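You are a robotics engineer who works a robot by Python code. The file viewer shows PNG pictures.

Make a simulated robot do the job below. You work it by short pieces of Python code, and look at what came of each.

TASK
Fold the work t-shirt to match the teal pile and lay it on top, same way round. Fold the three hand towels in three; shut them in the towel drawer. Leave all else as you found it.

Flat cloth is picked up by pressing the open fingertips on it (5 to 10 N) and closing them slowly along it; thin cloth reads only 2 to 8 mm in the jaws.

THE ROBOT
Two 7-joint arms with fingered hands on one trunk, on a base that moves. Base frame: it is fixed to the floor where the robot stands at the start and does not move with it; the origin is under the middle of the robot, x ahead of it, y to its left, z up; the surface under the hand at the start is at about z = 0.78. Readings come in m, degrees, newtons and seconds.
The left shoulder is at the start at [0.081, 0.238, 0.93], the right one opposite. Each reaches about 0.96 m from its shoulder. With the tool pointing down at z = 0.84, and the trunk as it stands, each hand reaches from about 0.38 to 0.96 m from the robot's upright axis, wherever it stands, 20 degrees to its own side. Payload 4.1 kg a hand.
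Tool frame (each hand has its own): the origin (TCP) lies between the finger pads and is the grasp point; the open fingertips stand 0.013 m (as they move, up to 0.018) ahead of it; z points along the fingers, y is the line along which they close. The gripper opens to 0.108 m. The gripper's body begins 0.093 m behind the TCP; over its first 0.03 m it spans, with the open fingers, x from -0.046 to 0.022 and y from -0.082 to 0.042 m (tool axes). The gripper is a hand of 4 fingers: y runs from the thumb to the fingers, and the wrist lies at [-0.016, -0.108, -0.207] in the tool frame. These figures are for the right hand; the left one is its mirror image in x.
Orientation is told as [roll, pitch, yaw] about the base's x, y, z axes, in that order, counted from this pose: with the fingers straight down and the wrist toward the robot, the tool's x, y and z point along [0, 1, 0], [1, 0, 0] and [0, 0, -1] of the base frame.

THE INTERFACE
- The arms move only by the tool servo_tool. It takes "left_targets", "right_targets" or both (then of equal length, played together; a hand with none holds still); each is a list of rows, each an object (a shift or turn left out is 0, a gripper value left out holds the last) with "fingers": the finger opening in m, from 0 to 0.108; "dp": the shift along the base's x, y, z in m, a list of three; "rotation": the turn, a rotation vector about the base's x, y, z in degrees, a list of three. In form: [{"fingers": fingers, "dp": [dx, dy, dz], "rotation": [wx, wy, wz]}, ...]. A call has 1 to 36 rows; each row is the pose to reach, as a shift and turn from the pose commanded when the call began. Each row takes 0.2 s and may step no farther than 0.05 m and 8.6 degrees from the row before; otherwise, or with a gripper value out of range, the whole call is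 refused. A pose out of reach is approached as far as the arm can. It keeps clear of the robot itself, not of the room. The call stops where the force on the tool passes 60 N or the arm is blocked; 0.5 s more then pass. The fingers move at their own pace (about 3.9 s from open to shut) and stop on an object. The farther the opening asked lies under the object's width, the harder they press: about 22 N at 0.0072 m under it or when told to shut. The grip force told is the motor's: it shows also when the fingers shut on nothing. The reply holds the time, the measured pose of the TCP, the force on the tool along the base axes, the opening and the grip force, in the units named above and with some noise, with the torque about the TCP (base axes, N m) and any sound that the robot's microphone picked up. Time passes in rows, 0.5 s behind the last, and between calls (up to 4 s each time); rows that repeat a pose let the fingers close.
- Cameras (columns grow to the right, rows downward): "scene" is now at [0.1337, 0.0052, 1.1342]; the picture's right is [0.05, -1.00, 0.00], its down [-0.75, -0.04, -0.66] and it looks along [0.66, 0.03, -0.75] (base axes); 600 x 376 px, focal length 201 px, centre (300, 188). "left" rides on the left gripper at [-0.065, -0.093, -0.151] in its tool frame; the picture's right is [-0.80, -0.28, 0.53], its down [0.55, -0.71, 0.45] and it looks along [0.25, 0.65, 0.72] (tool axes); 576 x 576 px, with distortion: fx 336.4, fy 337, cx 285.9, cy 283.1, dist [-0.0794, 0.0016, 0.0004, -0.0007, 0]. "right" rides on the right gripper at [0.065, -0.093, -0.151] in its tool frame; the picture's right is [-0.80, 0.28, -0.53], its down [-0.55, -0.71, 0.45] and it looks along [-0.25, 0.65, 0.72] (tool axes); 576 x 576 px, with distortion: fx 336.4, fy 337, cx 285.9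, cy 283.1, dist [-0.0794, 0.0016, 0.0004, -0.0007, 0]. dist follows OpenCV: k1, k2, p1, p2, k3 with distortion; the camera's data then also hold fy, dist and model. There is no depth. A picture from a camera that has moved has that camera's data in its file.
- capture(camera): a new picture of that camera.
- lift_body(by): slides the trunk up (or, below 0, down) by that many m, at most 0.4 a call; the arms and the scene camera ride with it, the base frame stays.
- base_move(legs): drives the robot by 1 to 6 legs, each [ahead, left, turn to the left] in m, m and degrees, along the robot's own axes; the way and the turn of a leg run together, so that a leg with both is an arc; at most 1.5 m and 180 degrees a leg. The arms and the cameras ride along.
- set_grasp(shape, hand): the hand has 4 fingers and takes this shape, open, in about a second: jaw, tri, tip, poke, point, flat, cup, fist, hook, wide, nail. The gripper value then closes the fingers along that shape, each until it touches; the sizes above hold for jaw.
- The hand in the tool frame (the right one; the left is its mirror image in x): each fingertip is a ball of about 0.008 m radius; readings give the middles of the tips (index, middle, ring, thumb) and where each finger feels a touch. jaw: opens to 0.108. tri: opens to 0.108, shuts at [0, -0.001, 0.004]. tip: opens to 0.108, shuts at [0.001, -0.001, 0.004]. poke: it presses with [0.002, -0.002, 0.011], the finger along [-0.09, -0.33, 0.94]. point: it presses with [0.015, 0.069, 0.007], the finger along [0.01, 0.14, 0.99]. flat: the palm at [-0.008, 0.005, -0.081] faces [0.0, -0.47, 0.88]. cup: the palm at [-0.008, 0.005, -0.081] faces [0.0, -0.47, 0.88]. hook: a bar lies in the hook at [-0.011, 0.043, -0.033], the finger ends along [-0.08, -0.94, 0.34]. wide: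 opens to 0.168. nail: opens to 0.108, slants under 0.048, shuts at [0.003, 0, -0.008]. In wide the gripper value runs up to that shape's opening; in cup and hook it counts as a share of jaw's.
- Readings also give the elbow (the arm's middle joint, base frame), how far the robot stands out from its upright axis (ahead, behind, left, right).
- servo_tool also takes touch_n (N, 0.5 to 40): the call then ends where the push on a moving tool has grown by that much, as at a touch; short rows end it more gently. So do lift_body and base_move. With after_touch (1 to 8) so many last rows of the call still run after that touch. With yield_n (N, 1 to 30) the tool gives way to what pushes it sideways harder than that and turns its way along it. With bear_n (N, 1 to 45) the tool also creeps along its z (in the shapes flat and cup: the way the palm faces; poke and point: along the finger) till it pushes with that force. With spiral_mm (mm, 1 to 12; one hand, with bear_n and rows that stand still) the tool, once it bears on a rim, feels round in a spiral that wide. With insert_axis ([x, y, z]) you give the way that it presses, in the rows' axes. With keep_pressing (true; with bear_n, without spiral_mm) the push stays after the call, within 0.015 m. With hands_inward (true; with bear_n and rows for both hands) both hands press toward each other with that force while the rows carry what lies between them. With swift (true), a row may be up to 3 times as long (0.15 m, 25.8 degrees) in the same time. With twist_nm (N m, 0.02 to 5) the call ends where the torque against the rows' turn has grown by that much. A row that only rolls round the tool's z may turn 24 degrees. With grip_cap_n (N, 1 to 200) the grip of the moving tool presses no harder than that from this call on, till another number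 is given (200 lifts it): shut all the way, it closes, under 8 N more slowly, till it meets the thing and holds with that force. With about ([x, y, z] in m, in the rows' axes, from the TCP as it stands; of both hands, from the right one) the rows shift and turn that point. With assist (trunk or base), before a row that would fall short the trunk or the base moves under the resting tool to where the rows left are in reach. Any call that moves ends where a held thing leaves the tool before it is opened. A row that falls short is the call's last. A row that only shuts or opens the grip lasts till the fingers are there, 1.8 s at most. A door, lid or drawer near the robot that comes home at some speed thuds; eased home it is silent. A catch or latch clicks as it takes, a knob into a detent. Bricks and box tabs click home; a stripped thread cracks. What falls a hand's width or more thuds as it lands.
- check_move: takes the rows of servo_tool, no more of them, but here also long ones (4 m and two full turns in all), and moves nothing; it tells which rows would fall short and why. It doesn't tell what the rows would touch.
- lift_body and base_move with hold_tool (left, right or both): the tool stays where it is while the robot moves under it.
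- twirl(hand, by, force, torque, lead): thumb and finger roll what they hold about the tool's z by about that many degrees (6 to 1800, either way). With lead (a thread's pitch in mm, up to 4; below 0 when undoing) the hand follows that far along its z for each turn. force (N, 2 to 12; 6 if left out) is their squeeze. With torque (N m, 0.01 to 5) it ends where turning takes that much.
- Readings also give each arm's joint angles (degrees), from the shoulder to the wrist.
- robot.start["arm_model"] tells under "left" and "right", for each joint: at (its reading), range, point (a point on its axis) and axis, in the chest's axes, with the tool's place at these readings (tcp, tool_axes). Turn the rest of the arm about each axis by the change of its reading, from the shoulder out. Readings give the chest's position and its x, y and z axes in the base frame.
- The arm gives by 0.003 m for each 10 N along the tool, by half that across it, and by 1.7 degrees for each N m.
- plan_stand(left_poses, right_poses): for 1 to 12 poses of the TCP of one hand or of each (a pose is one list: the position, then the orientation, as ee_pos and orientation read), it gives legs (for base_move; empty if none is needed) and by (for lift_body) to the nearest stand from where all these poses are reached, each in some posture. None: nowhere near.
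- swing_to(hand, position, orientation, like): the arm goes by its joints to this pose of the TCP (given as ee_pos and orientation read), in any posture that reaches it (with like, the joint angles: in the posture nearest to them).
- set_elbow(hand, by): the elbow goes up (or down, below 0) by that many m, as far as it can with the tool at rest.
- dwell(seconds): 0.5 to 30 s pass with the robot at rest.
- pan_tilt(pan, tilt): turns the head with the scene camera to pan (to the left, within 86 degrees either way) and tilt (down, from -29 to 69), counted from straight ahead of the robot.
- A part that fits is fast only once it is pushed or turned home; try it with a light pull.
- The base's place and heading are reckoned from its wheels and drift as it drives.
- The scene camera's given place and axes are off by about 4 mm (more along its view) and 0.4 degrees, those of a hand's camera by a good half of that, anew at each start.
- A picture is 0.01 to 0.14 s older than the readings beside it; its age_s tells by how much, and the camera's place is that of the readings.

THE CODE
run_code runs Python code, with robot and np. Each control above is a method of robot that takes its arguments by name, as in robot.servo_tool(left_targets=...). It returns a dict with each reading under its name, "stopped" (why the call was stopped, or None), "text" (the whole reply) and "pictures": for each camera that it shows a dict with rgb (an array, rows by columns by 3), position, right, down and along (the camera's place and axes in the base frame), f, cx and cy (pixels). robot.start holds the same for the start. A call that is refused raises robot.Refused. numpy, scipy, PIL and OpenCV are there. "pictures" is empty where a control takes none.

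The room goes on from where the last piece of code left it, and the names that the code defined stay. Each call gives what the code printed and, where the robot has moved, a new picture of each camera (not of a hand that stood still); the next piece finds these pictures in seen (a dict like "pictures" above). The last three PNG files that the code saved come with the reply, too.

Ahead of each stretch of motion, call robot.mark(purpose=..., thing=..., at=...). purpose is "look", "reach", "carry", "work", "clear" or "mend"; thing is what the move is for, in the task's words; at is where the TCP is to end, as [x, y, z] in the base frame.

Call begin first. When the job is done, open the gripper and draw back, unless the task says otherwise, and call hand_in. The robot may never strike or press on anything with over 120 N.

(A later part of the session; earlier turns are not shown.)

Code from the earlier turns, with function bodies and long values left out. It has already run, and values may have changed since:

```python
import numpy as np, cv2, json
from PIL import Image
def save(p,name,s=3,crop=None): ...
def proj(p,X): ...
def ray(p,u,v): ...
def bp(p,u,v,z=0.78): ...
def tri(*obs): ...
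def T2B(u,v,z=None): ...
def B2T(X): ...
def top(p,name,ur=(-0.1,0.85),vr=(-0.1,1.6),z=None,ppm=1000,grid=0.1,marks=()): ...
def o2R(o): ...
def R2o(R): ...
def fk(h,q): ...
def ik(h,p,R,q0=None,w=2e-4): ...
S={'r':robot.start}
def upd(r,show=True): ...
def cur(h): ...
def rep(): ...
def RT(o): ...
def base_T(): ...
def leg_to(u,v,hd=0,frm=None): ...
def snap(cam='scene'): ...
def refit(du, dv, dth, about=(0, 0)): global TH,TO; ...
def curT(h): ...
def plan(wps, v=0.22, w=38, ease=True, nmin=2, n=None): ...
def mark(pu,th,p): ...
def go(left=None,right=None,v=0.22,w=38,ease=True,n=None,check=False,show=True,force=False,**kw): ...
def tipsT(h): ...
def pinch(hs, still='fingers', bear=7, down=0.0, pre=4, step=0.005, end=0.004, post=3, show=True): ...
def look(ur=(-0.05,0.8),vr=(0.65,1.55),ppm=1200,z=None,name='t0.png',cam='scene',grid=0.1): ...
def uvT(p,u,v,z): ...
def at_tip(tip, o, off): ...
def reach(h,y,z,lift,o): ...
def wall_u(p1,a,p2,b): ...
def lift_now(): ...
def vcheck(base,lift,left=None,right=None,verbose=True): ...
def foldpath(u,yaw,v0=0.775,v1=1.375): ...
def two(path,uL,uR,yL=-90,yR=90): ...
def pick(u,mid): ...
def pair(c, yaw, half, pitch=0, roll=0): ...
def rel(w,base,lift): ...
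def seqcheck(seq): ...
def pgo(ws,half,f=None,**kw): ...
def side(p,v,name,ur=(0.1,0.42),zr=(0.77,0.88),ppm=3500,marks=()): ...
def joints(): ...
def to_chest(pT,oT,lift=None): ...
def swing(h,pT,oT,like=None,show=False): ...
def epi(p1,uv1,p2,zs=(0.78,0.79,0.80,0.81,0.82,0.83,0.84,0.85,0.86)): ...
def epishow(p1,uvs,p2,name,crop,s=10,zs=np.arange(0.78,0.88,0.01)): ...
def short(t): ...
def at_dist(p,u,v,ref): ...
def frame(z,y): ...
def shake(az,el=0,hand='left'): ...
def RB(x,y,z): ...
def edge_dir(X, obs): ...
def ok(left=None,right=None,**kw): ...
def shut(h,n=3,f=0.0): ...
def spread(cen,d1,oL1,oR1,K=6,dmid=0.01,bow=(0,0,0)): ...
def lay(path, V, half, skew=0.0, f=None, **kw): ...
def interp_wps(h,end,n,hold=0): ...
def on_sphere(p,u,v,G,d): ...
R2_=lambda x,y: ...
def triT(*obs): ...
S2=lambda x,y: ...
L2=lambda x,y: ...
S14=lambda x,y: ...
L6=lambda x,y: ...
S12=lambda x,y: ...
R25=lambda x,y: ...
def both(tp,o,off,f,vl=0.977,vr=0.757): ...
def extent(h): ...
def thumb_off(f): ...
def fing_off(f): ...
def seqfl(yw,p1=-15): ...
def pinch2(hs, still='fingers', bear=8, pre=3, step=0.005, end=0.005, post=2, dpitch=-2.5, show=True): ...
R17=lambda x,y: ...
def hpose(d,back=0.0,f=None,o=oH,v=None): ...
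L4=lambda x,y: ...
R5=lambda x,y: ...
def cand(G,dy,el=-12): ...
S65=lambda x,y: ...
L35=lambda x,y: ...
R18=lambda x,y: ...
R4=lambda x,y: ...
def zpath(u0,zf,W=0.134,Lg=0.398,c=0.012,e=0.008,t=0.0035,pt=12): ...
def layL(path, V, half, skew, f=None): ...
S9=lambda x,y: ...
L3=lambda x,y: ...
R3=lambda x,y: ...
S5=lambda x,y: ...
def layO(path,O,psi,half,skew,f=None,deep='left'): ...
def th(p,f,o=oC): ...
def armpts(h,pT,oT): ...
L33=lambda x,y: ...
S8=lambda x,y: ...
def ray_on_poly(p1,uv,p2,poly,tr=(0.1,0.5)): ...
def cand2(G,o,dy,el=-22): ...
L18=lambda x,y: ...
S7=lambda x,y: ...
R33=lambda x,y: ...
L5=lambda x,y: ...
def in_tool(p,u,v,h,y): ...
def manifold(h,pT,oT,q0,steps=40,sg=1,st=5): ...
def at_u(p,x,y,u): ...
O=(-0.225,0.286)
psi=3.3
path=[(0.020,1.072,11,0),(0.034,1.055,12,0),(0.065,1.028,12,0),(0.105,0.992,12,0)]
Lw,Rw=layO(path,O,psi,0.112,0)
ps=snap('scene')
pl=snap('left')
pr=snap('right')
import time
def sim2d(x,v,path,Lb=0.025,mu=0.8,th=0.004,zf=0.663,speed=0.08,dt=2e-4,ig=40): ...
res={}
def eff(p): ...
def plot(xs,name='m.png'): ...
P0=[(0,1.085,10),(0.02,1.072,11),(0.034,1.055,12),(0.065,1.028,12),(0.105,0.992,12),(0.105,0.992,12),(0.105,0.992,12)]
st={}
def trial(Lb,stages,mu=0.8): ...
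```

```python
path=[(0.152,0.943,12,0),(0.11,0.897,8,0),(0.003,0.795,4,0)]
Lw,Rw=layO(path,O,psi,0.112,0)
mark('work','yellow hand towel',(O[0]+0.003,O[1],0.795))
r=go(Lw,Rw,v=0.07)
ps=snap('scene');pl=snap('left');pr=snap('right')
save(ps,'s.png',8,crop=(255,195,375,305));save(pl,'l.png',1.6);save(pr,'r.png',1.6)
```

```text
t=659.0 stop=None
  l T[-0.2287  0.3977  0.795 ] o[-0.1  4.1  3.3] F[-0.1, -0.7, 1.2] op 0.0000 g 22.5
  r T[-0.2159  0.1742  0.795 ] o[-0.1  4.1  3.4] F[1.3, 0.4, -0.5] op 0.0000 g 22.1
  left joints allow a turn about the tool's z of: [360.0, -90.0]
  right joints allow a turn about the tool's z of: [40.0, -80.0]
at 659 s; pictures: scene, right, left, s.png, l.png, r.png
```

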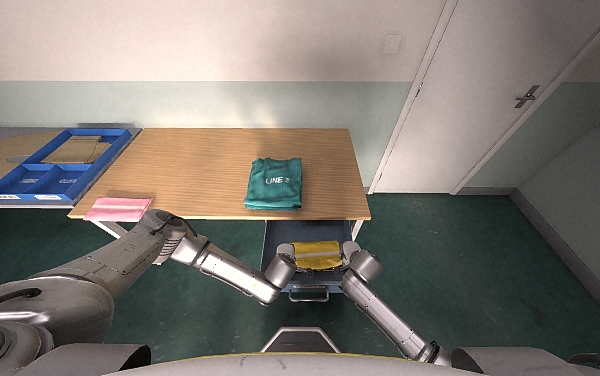

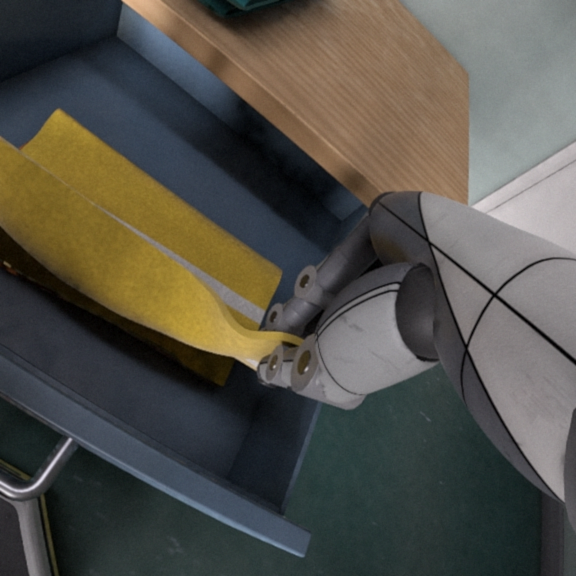

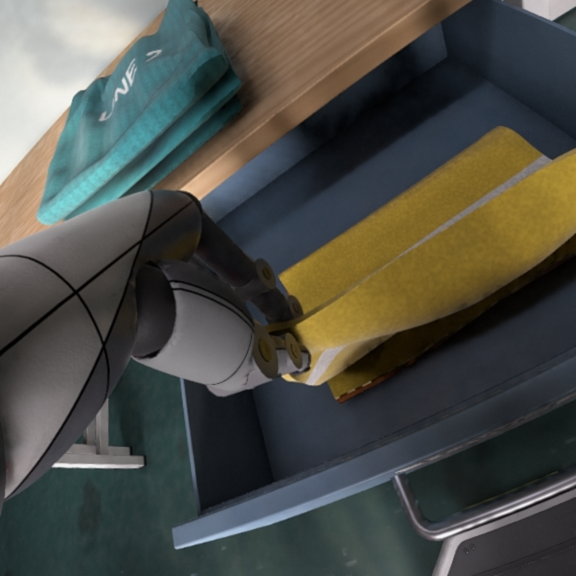

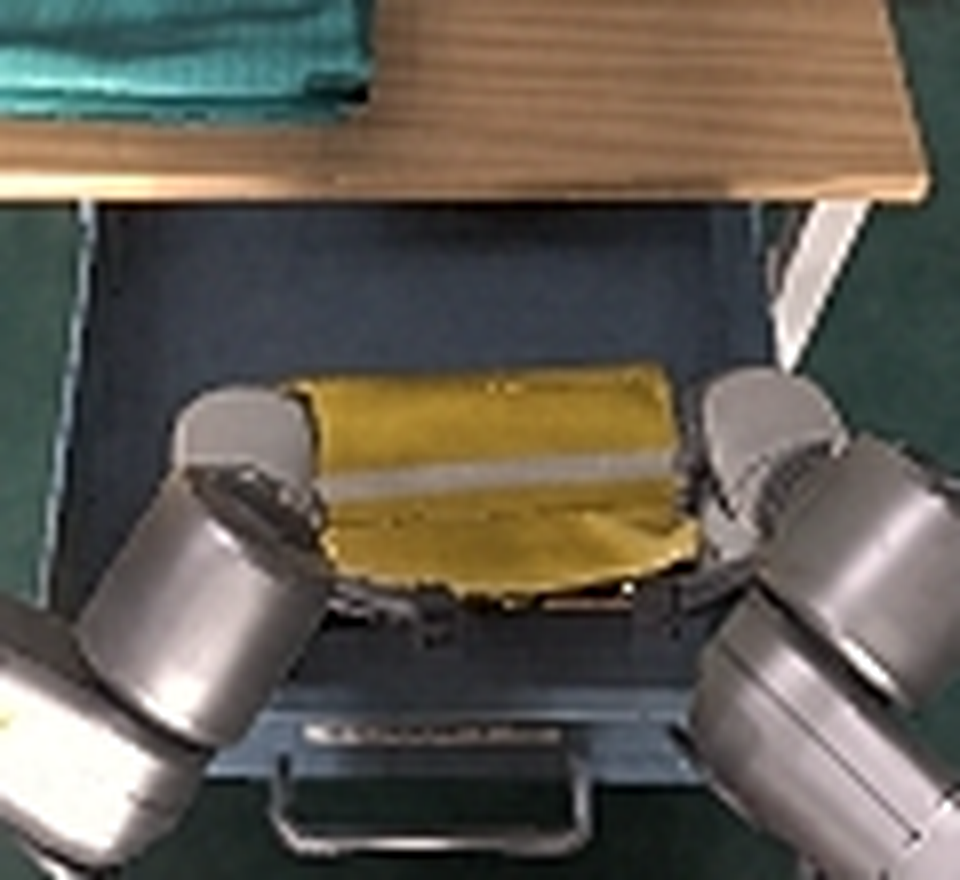

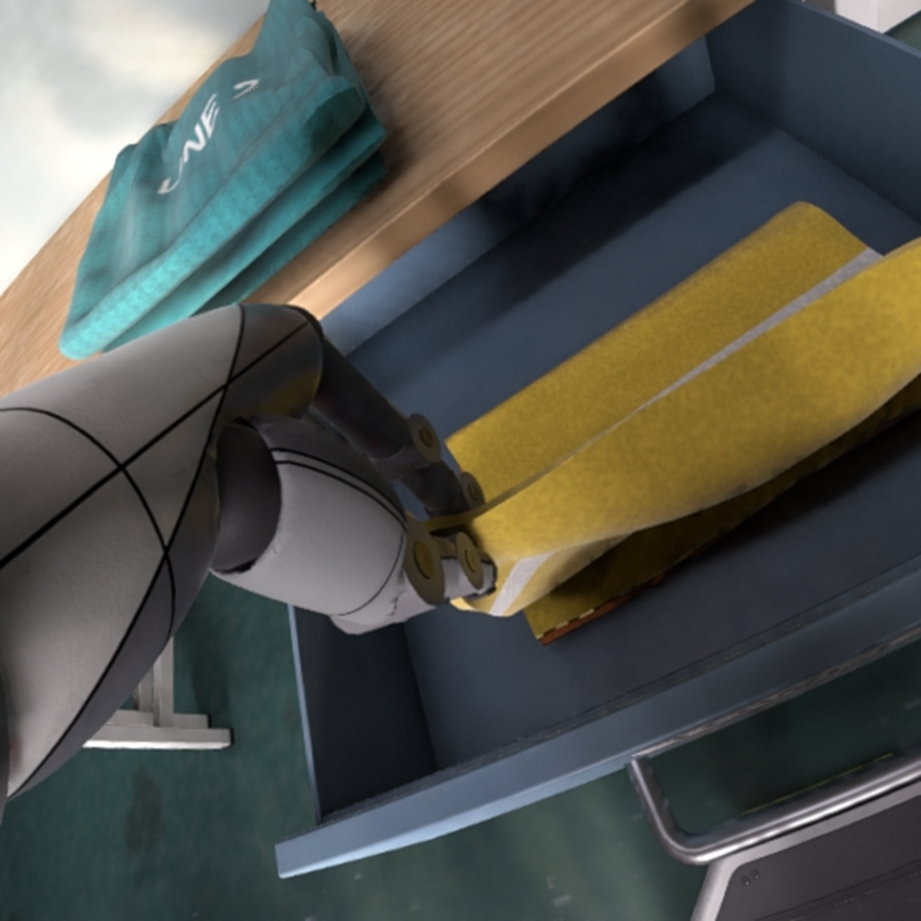

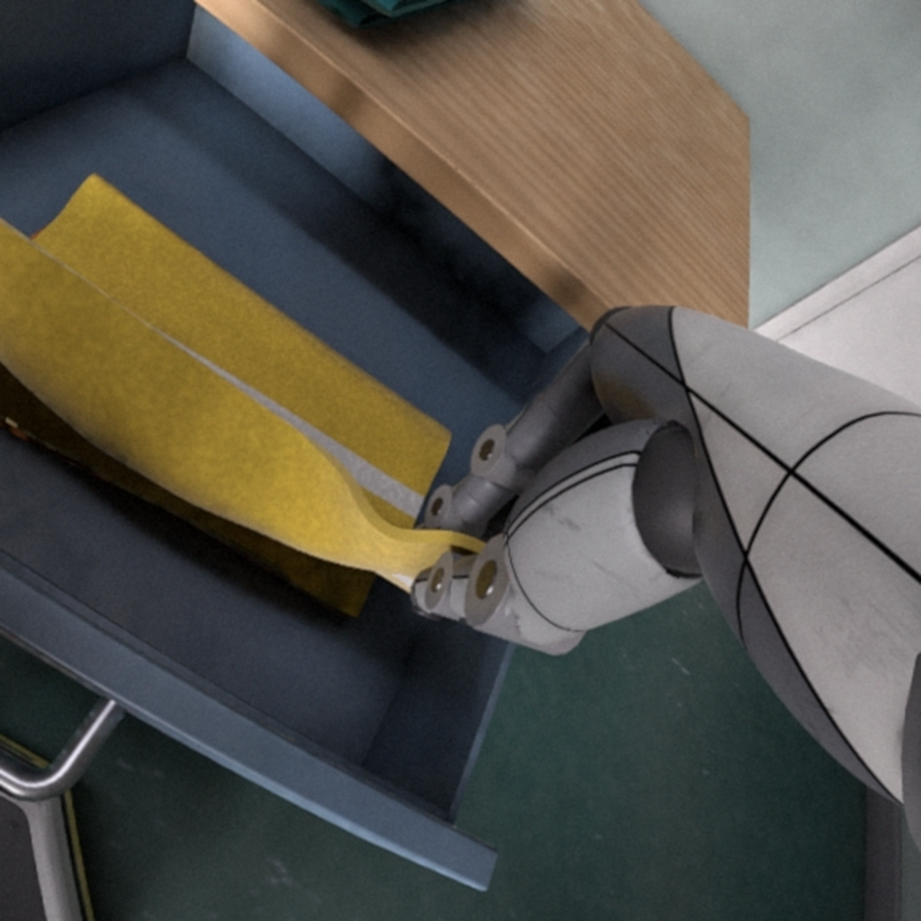

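```python
def dO(X):
    a=np.array([np.cos(np.radians(psi)),np.sin(np.radians(psi))]);q=np.array(X[:2])-np.array(O);return round(q@a,3),round(q@[-a[1],a[0]],3),round(X[2],3)
print('fold R',dO(triT((pl,800/1.6,203/1.6),(pr,451/1.6,433/1.6))[0]),triT((pl,800/1.6,203/1.6),(pr,451/1.6,433/1.6))[1])
print('fold L',dO(triT((pl,447/1.6,438/1.6),(pr,93/1.6,174/1.6))[0]))
print('stripe far edge R',dO(triT((pl,867/1.6,249/1.6),(pr,426/1.6,499/1.6))[0]))
for x,y in((330,487),(670,462),(330,380),(660,368)): print(dO(B2T(bp(ps,255+x/8,195+y/8,0.668))))
print('hem',dO(B2T(bp(pl,538/1.6,637/1.6,0.66))),dO(B2T(bp(pr,357/1.6,615/1.6,0.66))))
```

```text
fold R (np.float64(0.155), np.float64(-0.131), np.float64(0.666)) [0.0006 0.0006]
fold L (np.float64(0.142), np.float64(0.134), np.float64(0.69))
stripe far edge R (np.float64(0.107), np.float64(-0.138), np.float64(0.654))
(np.float64(0.08), np.float64(0.082), np.float64(0.668))
(np.float64(0.085), np.float64(-0.127), np.float64(0.668))
(np.float64(0.149), np.float64(0.079), np.float64(0.668))
(np.float64(0.146), np.float64(-0.132), np.float64(0.668))
hem (np.float64(0.009), np.float64(0.141), np.float64(0.66)) (np.float64(0.014), np.float64(-0.127), np.float64(0.66))
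at 659 s; pictures: none, as the robot has not moved
```

```python
path=[(0.022,0.775,5,0),(0.052,0.750,8,0),(0.088,0.716,10,0),(0.110,0.690,12,0)]
Lw,Rw=layO(path,O,psi,0.112,0)
mark('work','yellow hand towel',(O[0]+0.11,O[1],0.69))
r=go(Lw,Rw,v=0.06)
ps=snap('scene');pl=snap('left');pr=snap('right')
save(ps,'s.png',8,crop=(255,195,375,305));save(pl,'l.png',1.6);save(pr,'r.png',1.6)
```

```text
t=662.6 stop=None
  l T[-0.122   0.4041  0.6902] o[-0.1 12.1  3.1] F[-0.3, 2.1, 1.7] op 0.0000 g 22.1
  r T[-0.1088  0.1808  0.6897] o[ 0.1 11.7  3.3] F[0.6, 0.5, -0.1] op 0.0000 g 21.9
  left joints allow a turn about the tool's z of: [70.0, -50.0]
  right joints allow a turn about the tool's z of: [40.0, -70.0]
at 663 s; pictures: scene, right, left, s.png, l.png, r.png
```

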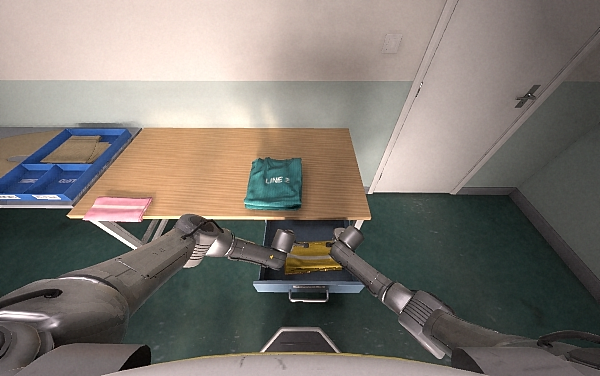

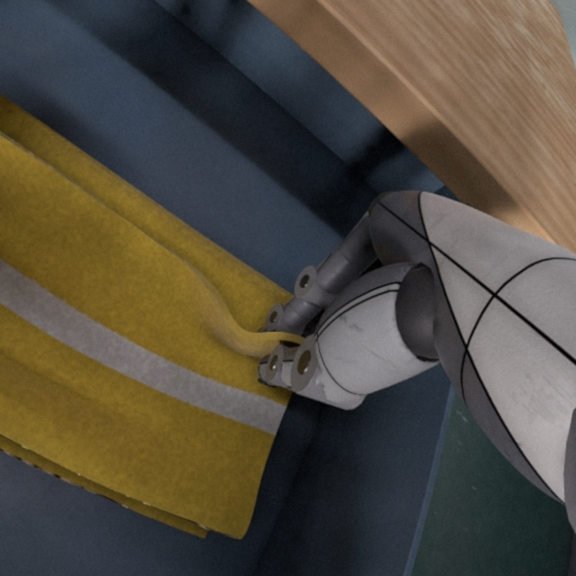

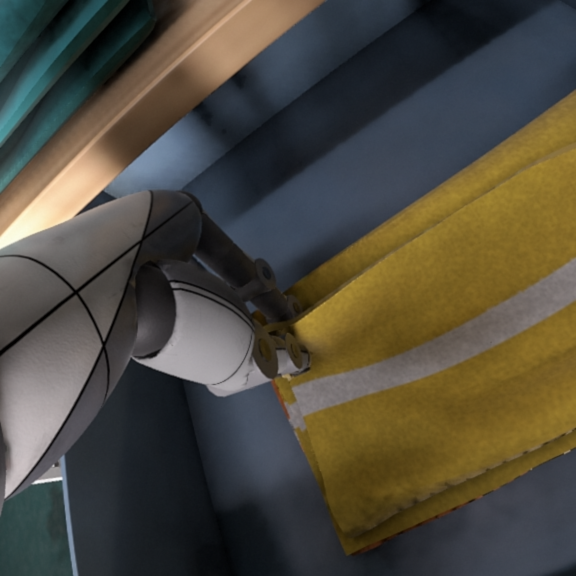

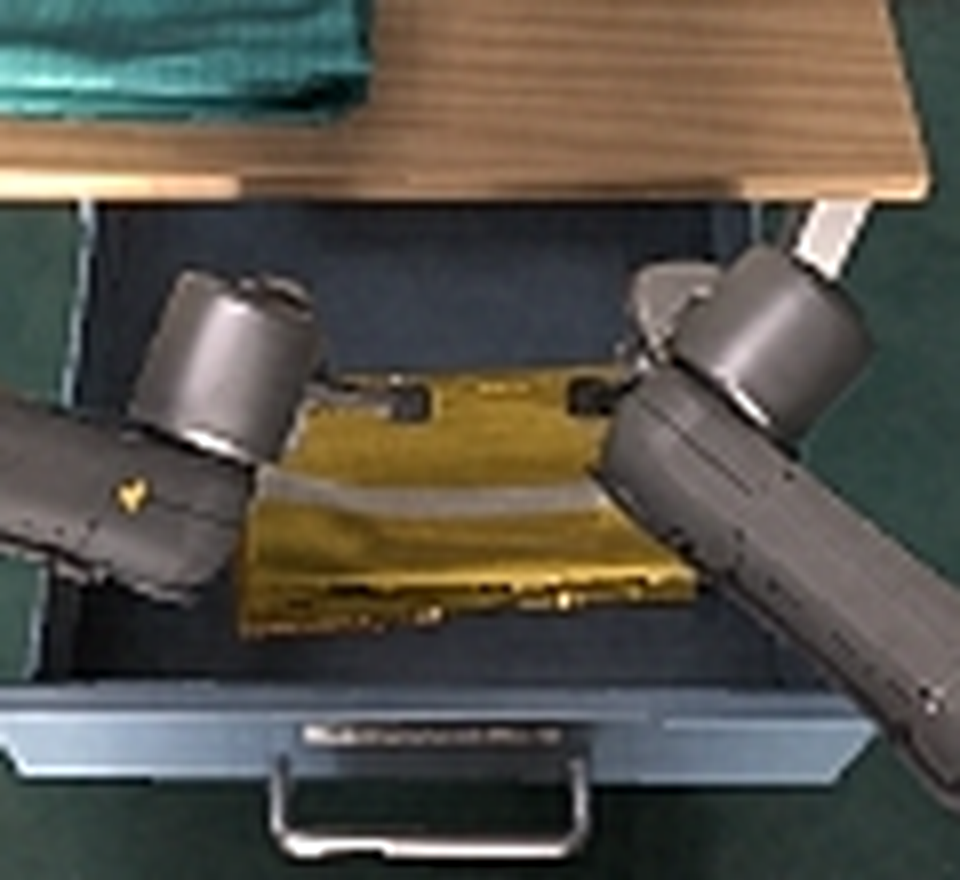

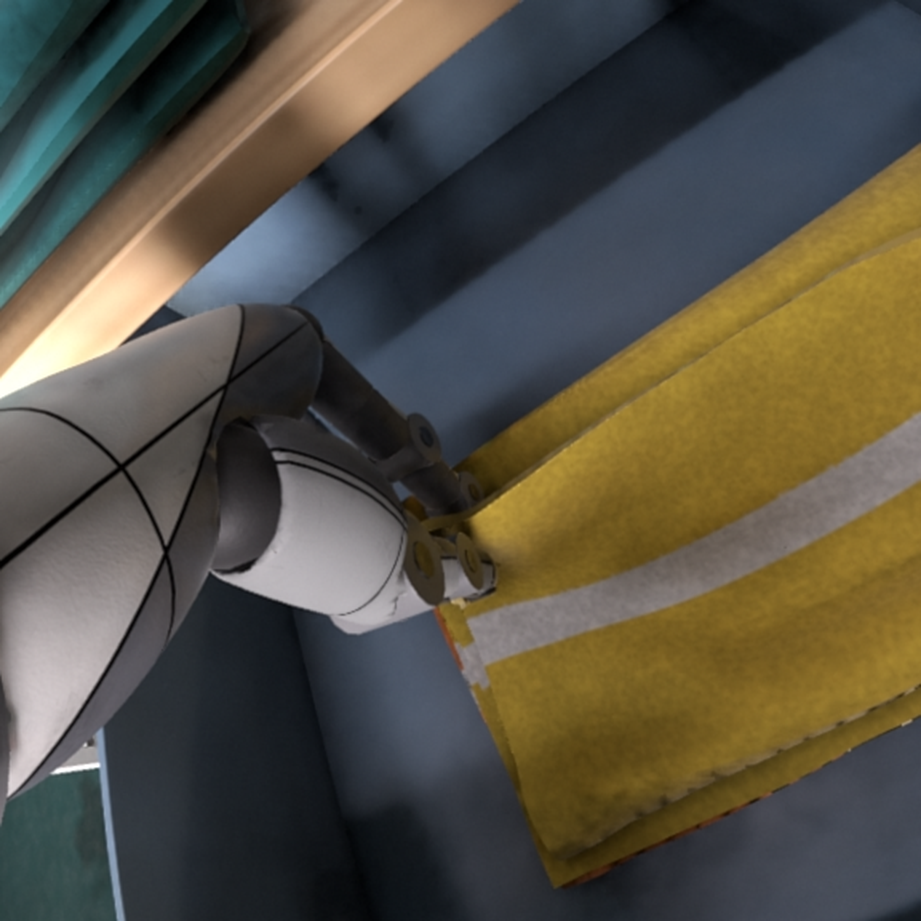

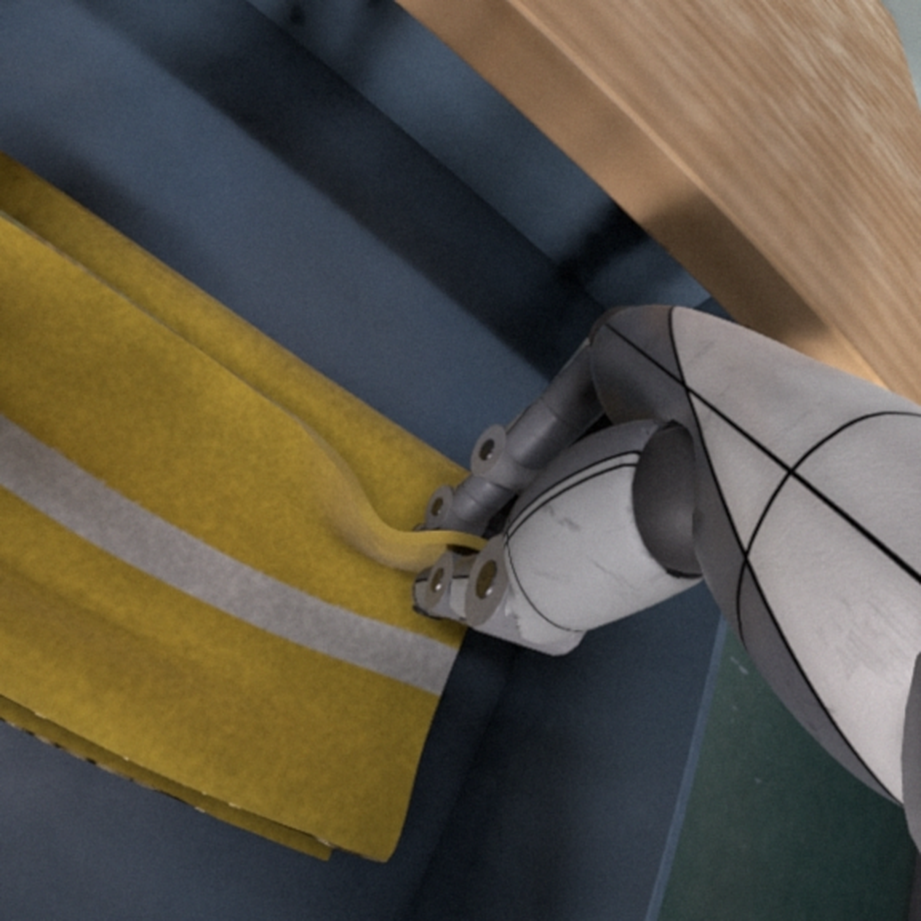

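```python
for z in (0.665,0.675):
    print(z,'fold2 R',dO(B2T(bp(pr,388/1.6,860/1.6,z))),'L',dO(B2T(bp(pl,555/1.6,855/1.6,z))),'stripe R',dO(B2T(bp(pr,450/1.6,668/1.6,z))),'L',dO(B2T(bp(pl,476/1.6,640/1.6,z))))
print('hem',dO(B2T(bp(pr,330/1.6,858/1.6,0.655))),dO(B2T(bp(pl,555/1.6,885/1.6,0.655))))
print(triT((ps,255+697/8,195+575/8),(pr,388/1.6,860/1.6)))
```

```text
0.665 fold2 R (np.float64(0.018), np.float64(-0.145), np.float64(0.665)) L (np.float64(0.016), np.float64(0.135), np.float64(0.665)) stripe R (np.float64(0.083), np.float64(-0.139), np.float64(0.665)) L (np.float64(0.09), np.float64(0.13), np.float64(0.665))
0.675 fold2 R (np.float64(0.02), np.float64(-0.14), np.float64(0.675)) L (np.float64(0.018), np.float64(0.13), np.float64(0.675)) stripe R (np.float64(0.081), np.float64(-0.134), np.float64(0.675)) L (np.float64(0.088), np.float64(0.125), np.float64(0.675))
hem (np.float64(0.011), np.float64(-0.13), np.float64(0.655)) (np.float64(0.006), np.float64(0.144), np.float64(0.655))
(array([-0.2001,  0.1528,  0.6752]), array([0.0056, 0.0056]))
at 663 s; pictures: none, as the robot has not moved
```

```python
O2=(O[0],O[1]+0.005)
def two(path,f): return layO(path,O2,psi,0.112,0,f)
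a=two([(0.113,0.686,13,0)],0.0);b=two([(0.118,0.686,13,0),(0.121,0.690,13,0)],0.03)
mark('clear','yellow hand towel',(O[0]+0.121,O[1],0.69))
r=go(a[0]+b[0],a[1]+b[1],v=0.012,ease=False,show=False)
print(S['r']['left_opening'] if 'left_opening' in S['r'] else [k for k in S['r']])
c=two([(0.126,0.715,12,0),(0.118,0.76,8,0),(0.08,0.84,-5,0)],0.035)
mark('clear','yellow hand towel',(O[0]+0.08,O[1],0.84))
r=go(*c,v=0.09)
ps=snap('scene');pl=snap('left');pr=snap('right')
save(ps,'s.png',8,crop=(255,195,375,305));save(pl,'l.png',1.6);save(pr,'r.png',1.6)
```

```text
0.0308
t=667.3 stop=None
  l T[-0.1522  0.4079  0.8416] o[ 0.2 -5.   3.3] F[-0.5, 1.6, 1.6] op 0.0344 g 0.1
  r T[-0.1395  0.184   0.8411] o[ 0.  -4.8  3.6] F[1.7, -0.6, -0.2] op 0.0353 g 0.0
  left joints allow a turn about the tool's z of: [360.0, -90.0]
  right joints allow a turn about the tool's z of: [40.0, -80.0]
at 667 s; pictures: scene, right, left, s.png, l.png, r.png
```

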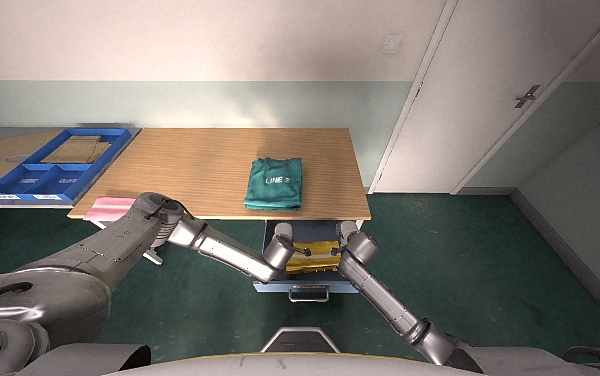

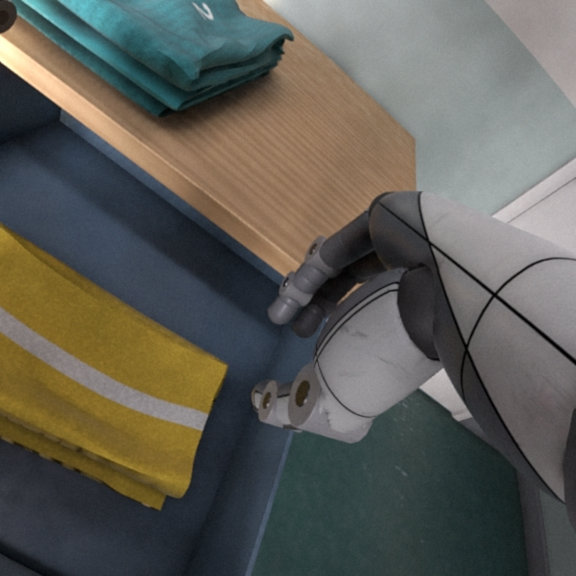

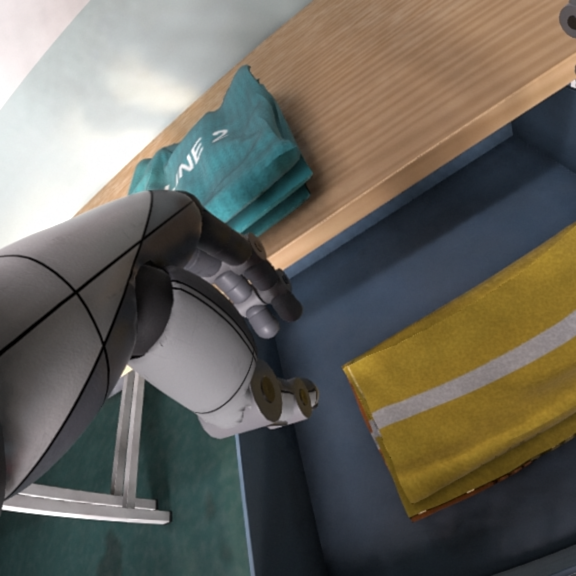

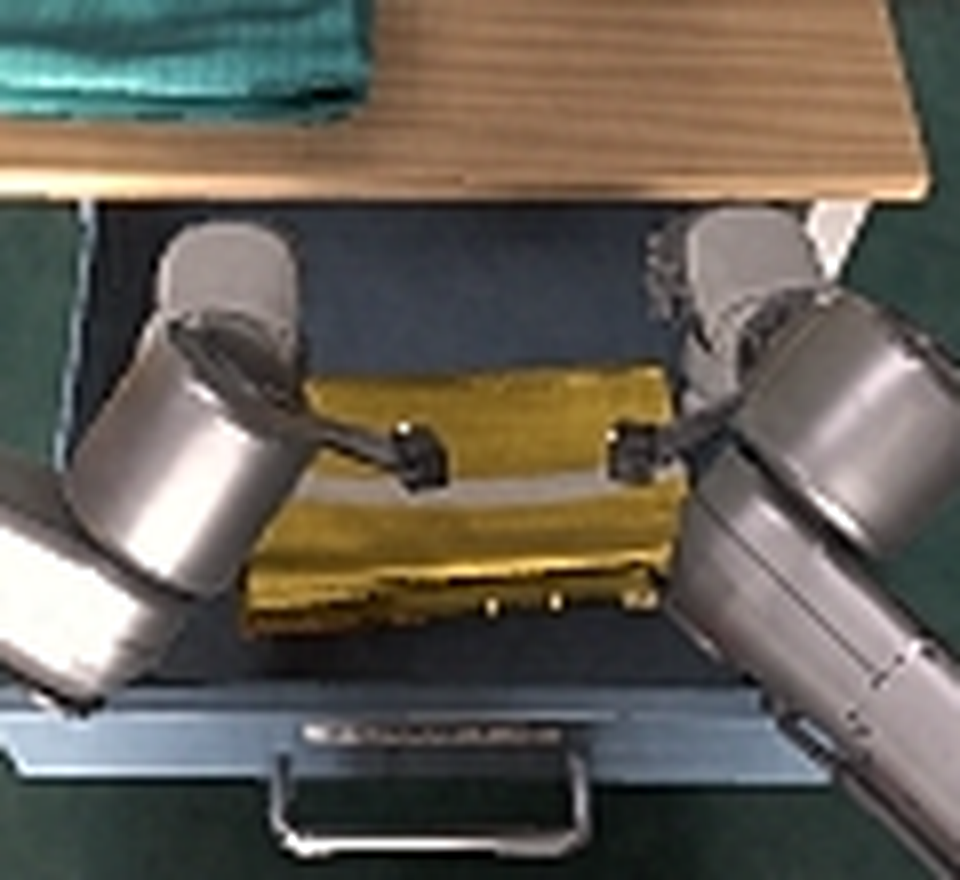

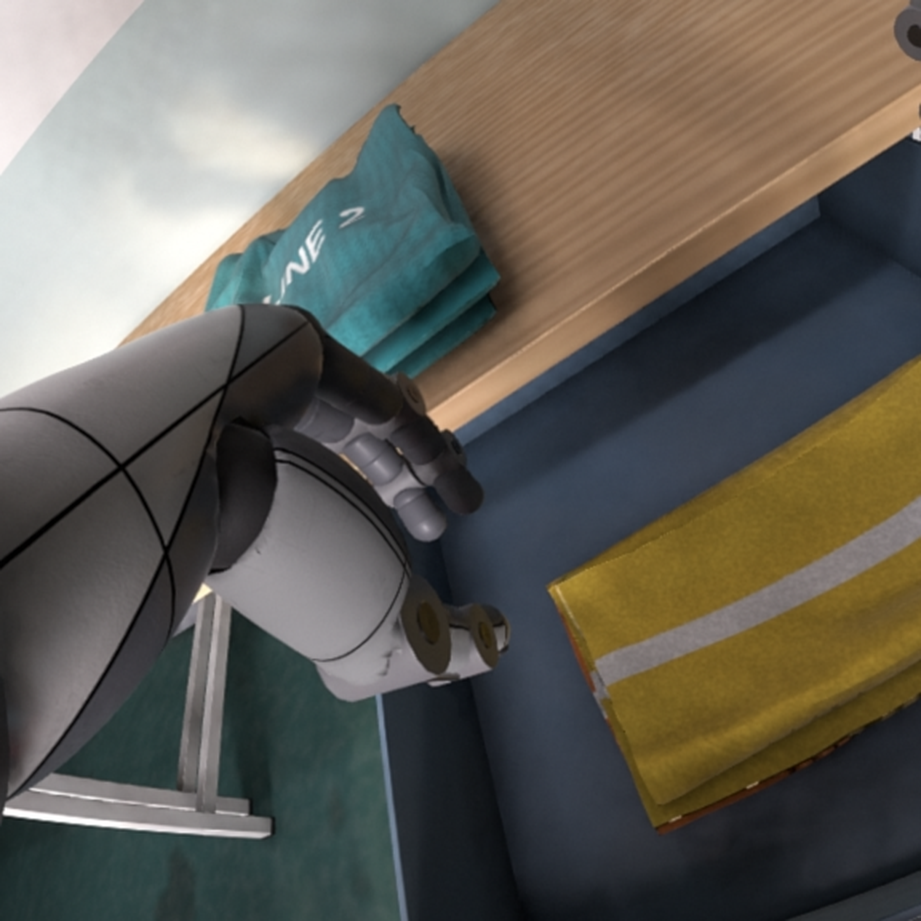

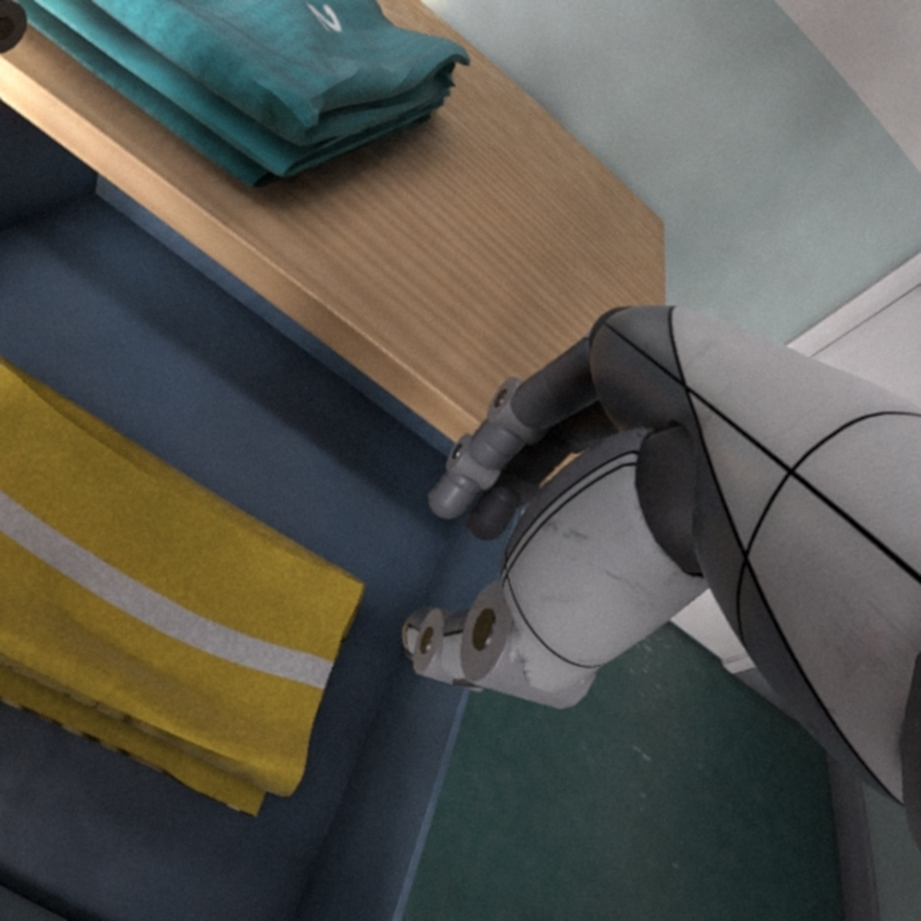

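```python
joints()
for base in ((-0.47,1.255,0),(-0.50,1.255,0),(-0.55,1.255,0)):
  for lift in (0.4965,0.40):
    for pt in (-45,-35):
        L=[((-0.10,1.365,0.86),(0,pt,0)),((-0.07,1.365,0.79),(0,pt,0)),((-0.02,1.365,0.78),(0,pt,0))]
        R_=[((p[0],1.145,p[2]),o) for p,o in L]
        print(pt,end=' ');vcheck(base,lift,L,R_)
save(ps,'s.png',6,crop=(50,170,200,260))
```

```text
left [52.1, 28.6, -112.3, 99.0, 0.2, -75.2, 125.9] elbow [-0.2788  0.7072  1.213 ]
right [-0.1, 20.4, -38.9, 99.7, -13.6, -54.5, 46.9] elbow [-0.561  -0.0029  1.058 ]
-45 (-0.47, 1.255, 0) 0.4965 every row is in reach
-35 (-0.47, 1.255, 0) 0.4965 every row is in reach
-45 (-0.47, 1.255, 0) 0.4 every row is in reach
-35 (-0.47, 1.255, 0) 0.4 every row is in reach
-45 (-0.5, 1.255, 0) 0.4965 every row is in reach
-35 (-0.5, 1.255, 0) 0.4965 every row is in reach
-45 (-0.5, 1.255, 0) 0.4 every row is in reach
-35 (-0.5, 1.255, 0) 0.4 every row is in reach
-45 (-0.55, 1.255, 0) 0.4965 every row is in reach
-35 (-0.55, 1.255, 0) 0.4965 every row is in reach
-45 (-0.55, 1.255, 0) 0.4 every row is in reach
-35 (-0.55, 1.255, 0) 0.4 every row is in reach
at 667 s; pictures: scene, s.png
```

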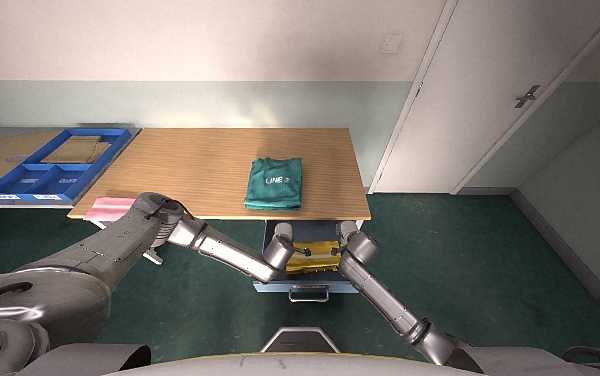

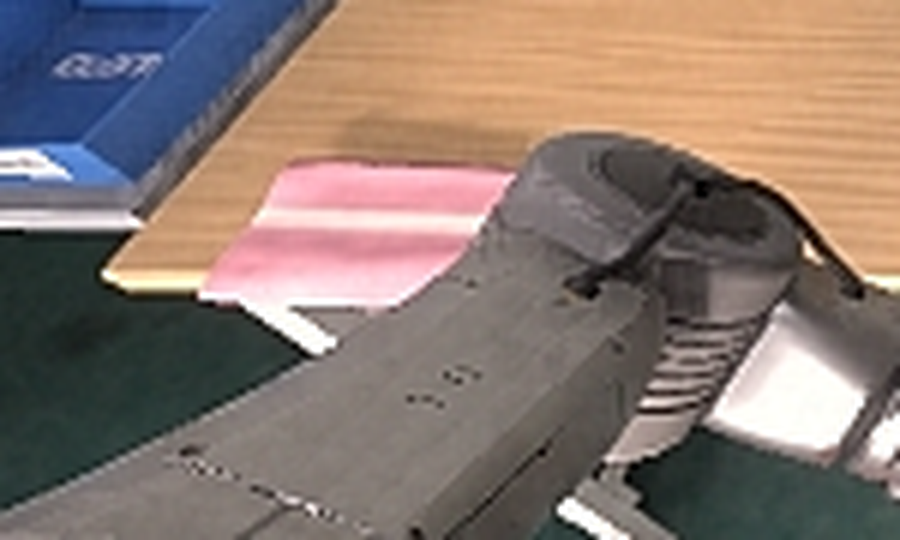

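```python
b=base_T();print(b)
oP=(0,-42,0)
Lw=[((-0.20,b[1]+0.085,0.875),(0,-22,1),0.045),((-0.285,b[1]+0.11,0.87),oP,0.05)]
Rw=[((-0.195,b[1]-0.137,0.875),(0,-22,1),0.045),((-0.285,b[1]-0.11,0.87),oP,0.05)]
mark('reach','pink hand towel',(-0.10,1.255,0.87))
r=go(Lw,Rw,v=0.16);joints()
print({k:v for k,v in r.items() if 'stand' in k or 'out' in k})
l1=leg_to(-0.47,0.60,0);l2=leg_to(-0.47,1.25,0,frm=(-0.47,0.60,0));print(l1,l2)
```

```text
[-0.6574  0.3504  0.55  ]
t=669.4 stop=None
  l T[-0.285   0.4608  0.8691] o[ -0.1 -41.8   0.2] F[-1.0, 1.4, -0.3] op 0.0488 g 0.1
  r T[-0.2842  0.2413  0.8694] o[  0.2 -41.9  -0. ] F[2.5, -1.5, -0.2] op 0.0492 g 0.0
  left joints allow a turn about the tool's z of: [290.0, -120.0]
  right joints allow a turn about the tool's z of: [60.0, -310.0]
left [26.7, 31.1, -115.8, 94.4, -55.3, -101.8, 129.4] elbow [-0.4222  0.7546  1.116 ]
right [-23.9, 19.1, -42.4, 92.4, -107.7, -40.8, 120.4] elbow [-0.7275  0.0133  1.079 ]
{"left joints allow a turn about the tool's z of": [290.0, -120.0], "right joints allow a turn about the tool's z of": [60.0, -310.0], 'stands out': [0.42, 0.29, 0.48, 0.42]}
[0.18856803375090092, 0.2486734802014747, -0.5500000000000007] [0.0, 0.65, 0.0]
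at 669 s; pictures: scene, right, left
```

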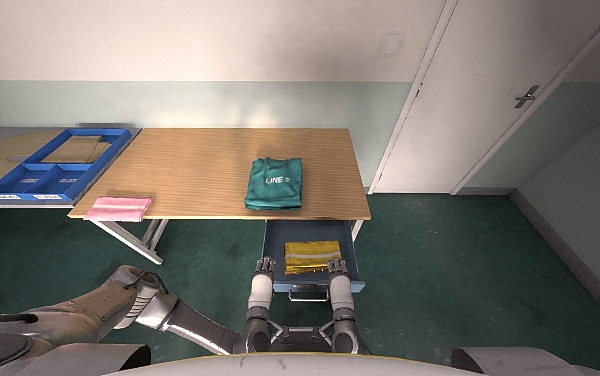

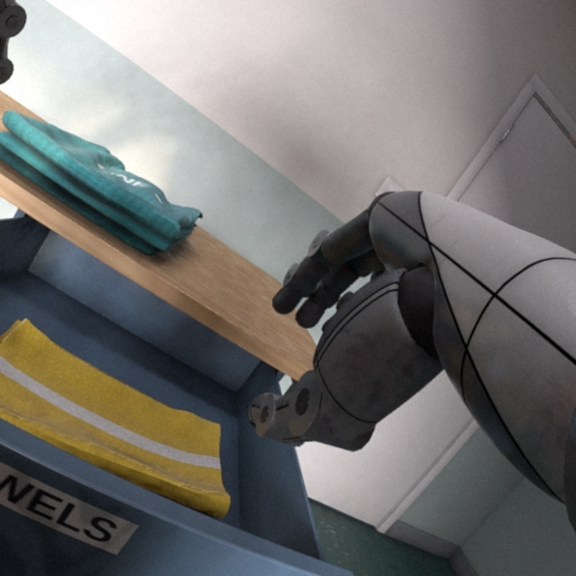

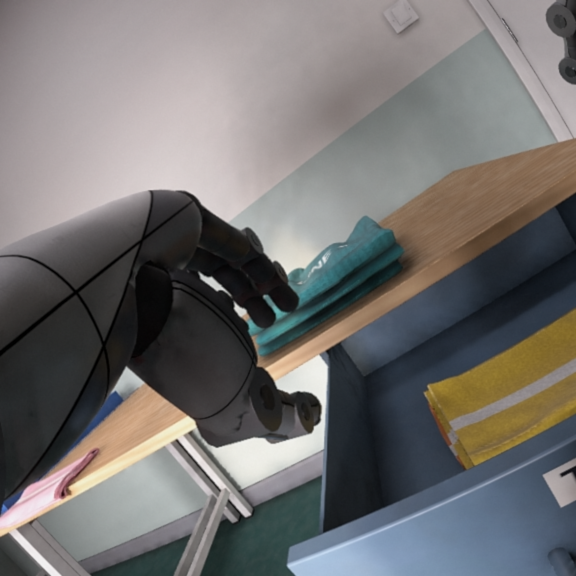

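```python
l1=leg_to(-0.46,0.62,0);l2=leg_to(-0.46,1.25,0,frm=(-0.46,0.62,0))
mark('reach','pink hand towel',(-0.09,1.25,0.87))
r=upd(robot.base_move(legs=[l1,l2]));print(base_T())
ps=snap('scene');pl=snap('left');pr=snap('right')
save(ps,'s.png',6,crop=(225,200,375,310));save(pl,'l.png',1.6);save(pr,'r.png',1.6)
```

```text
t=674.6 stop=None
  l T[-0.087   1.3475  0.869 ] o[ -0.2 -41.8  -0.4] F[-1.1, 1.4, -0.5] op 0.0488 g 0.2
  r T[-0.0882  1.1279  0.8696] o[  0.1 -41.9  -0.6] F[2.2, -1.1, 0.6] op 0.0492 g 0.0
[-0.4609  1.2372 -0.05  ]
at 675 s; pictures: scene, right, left, s.png, l.png, r.png
```

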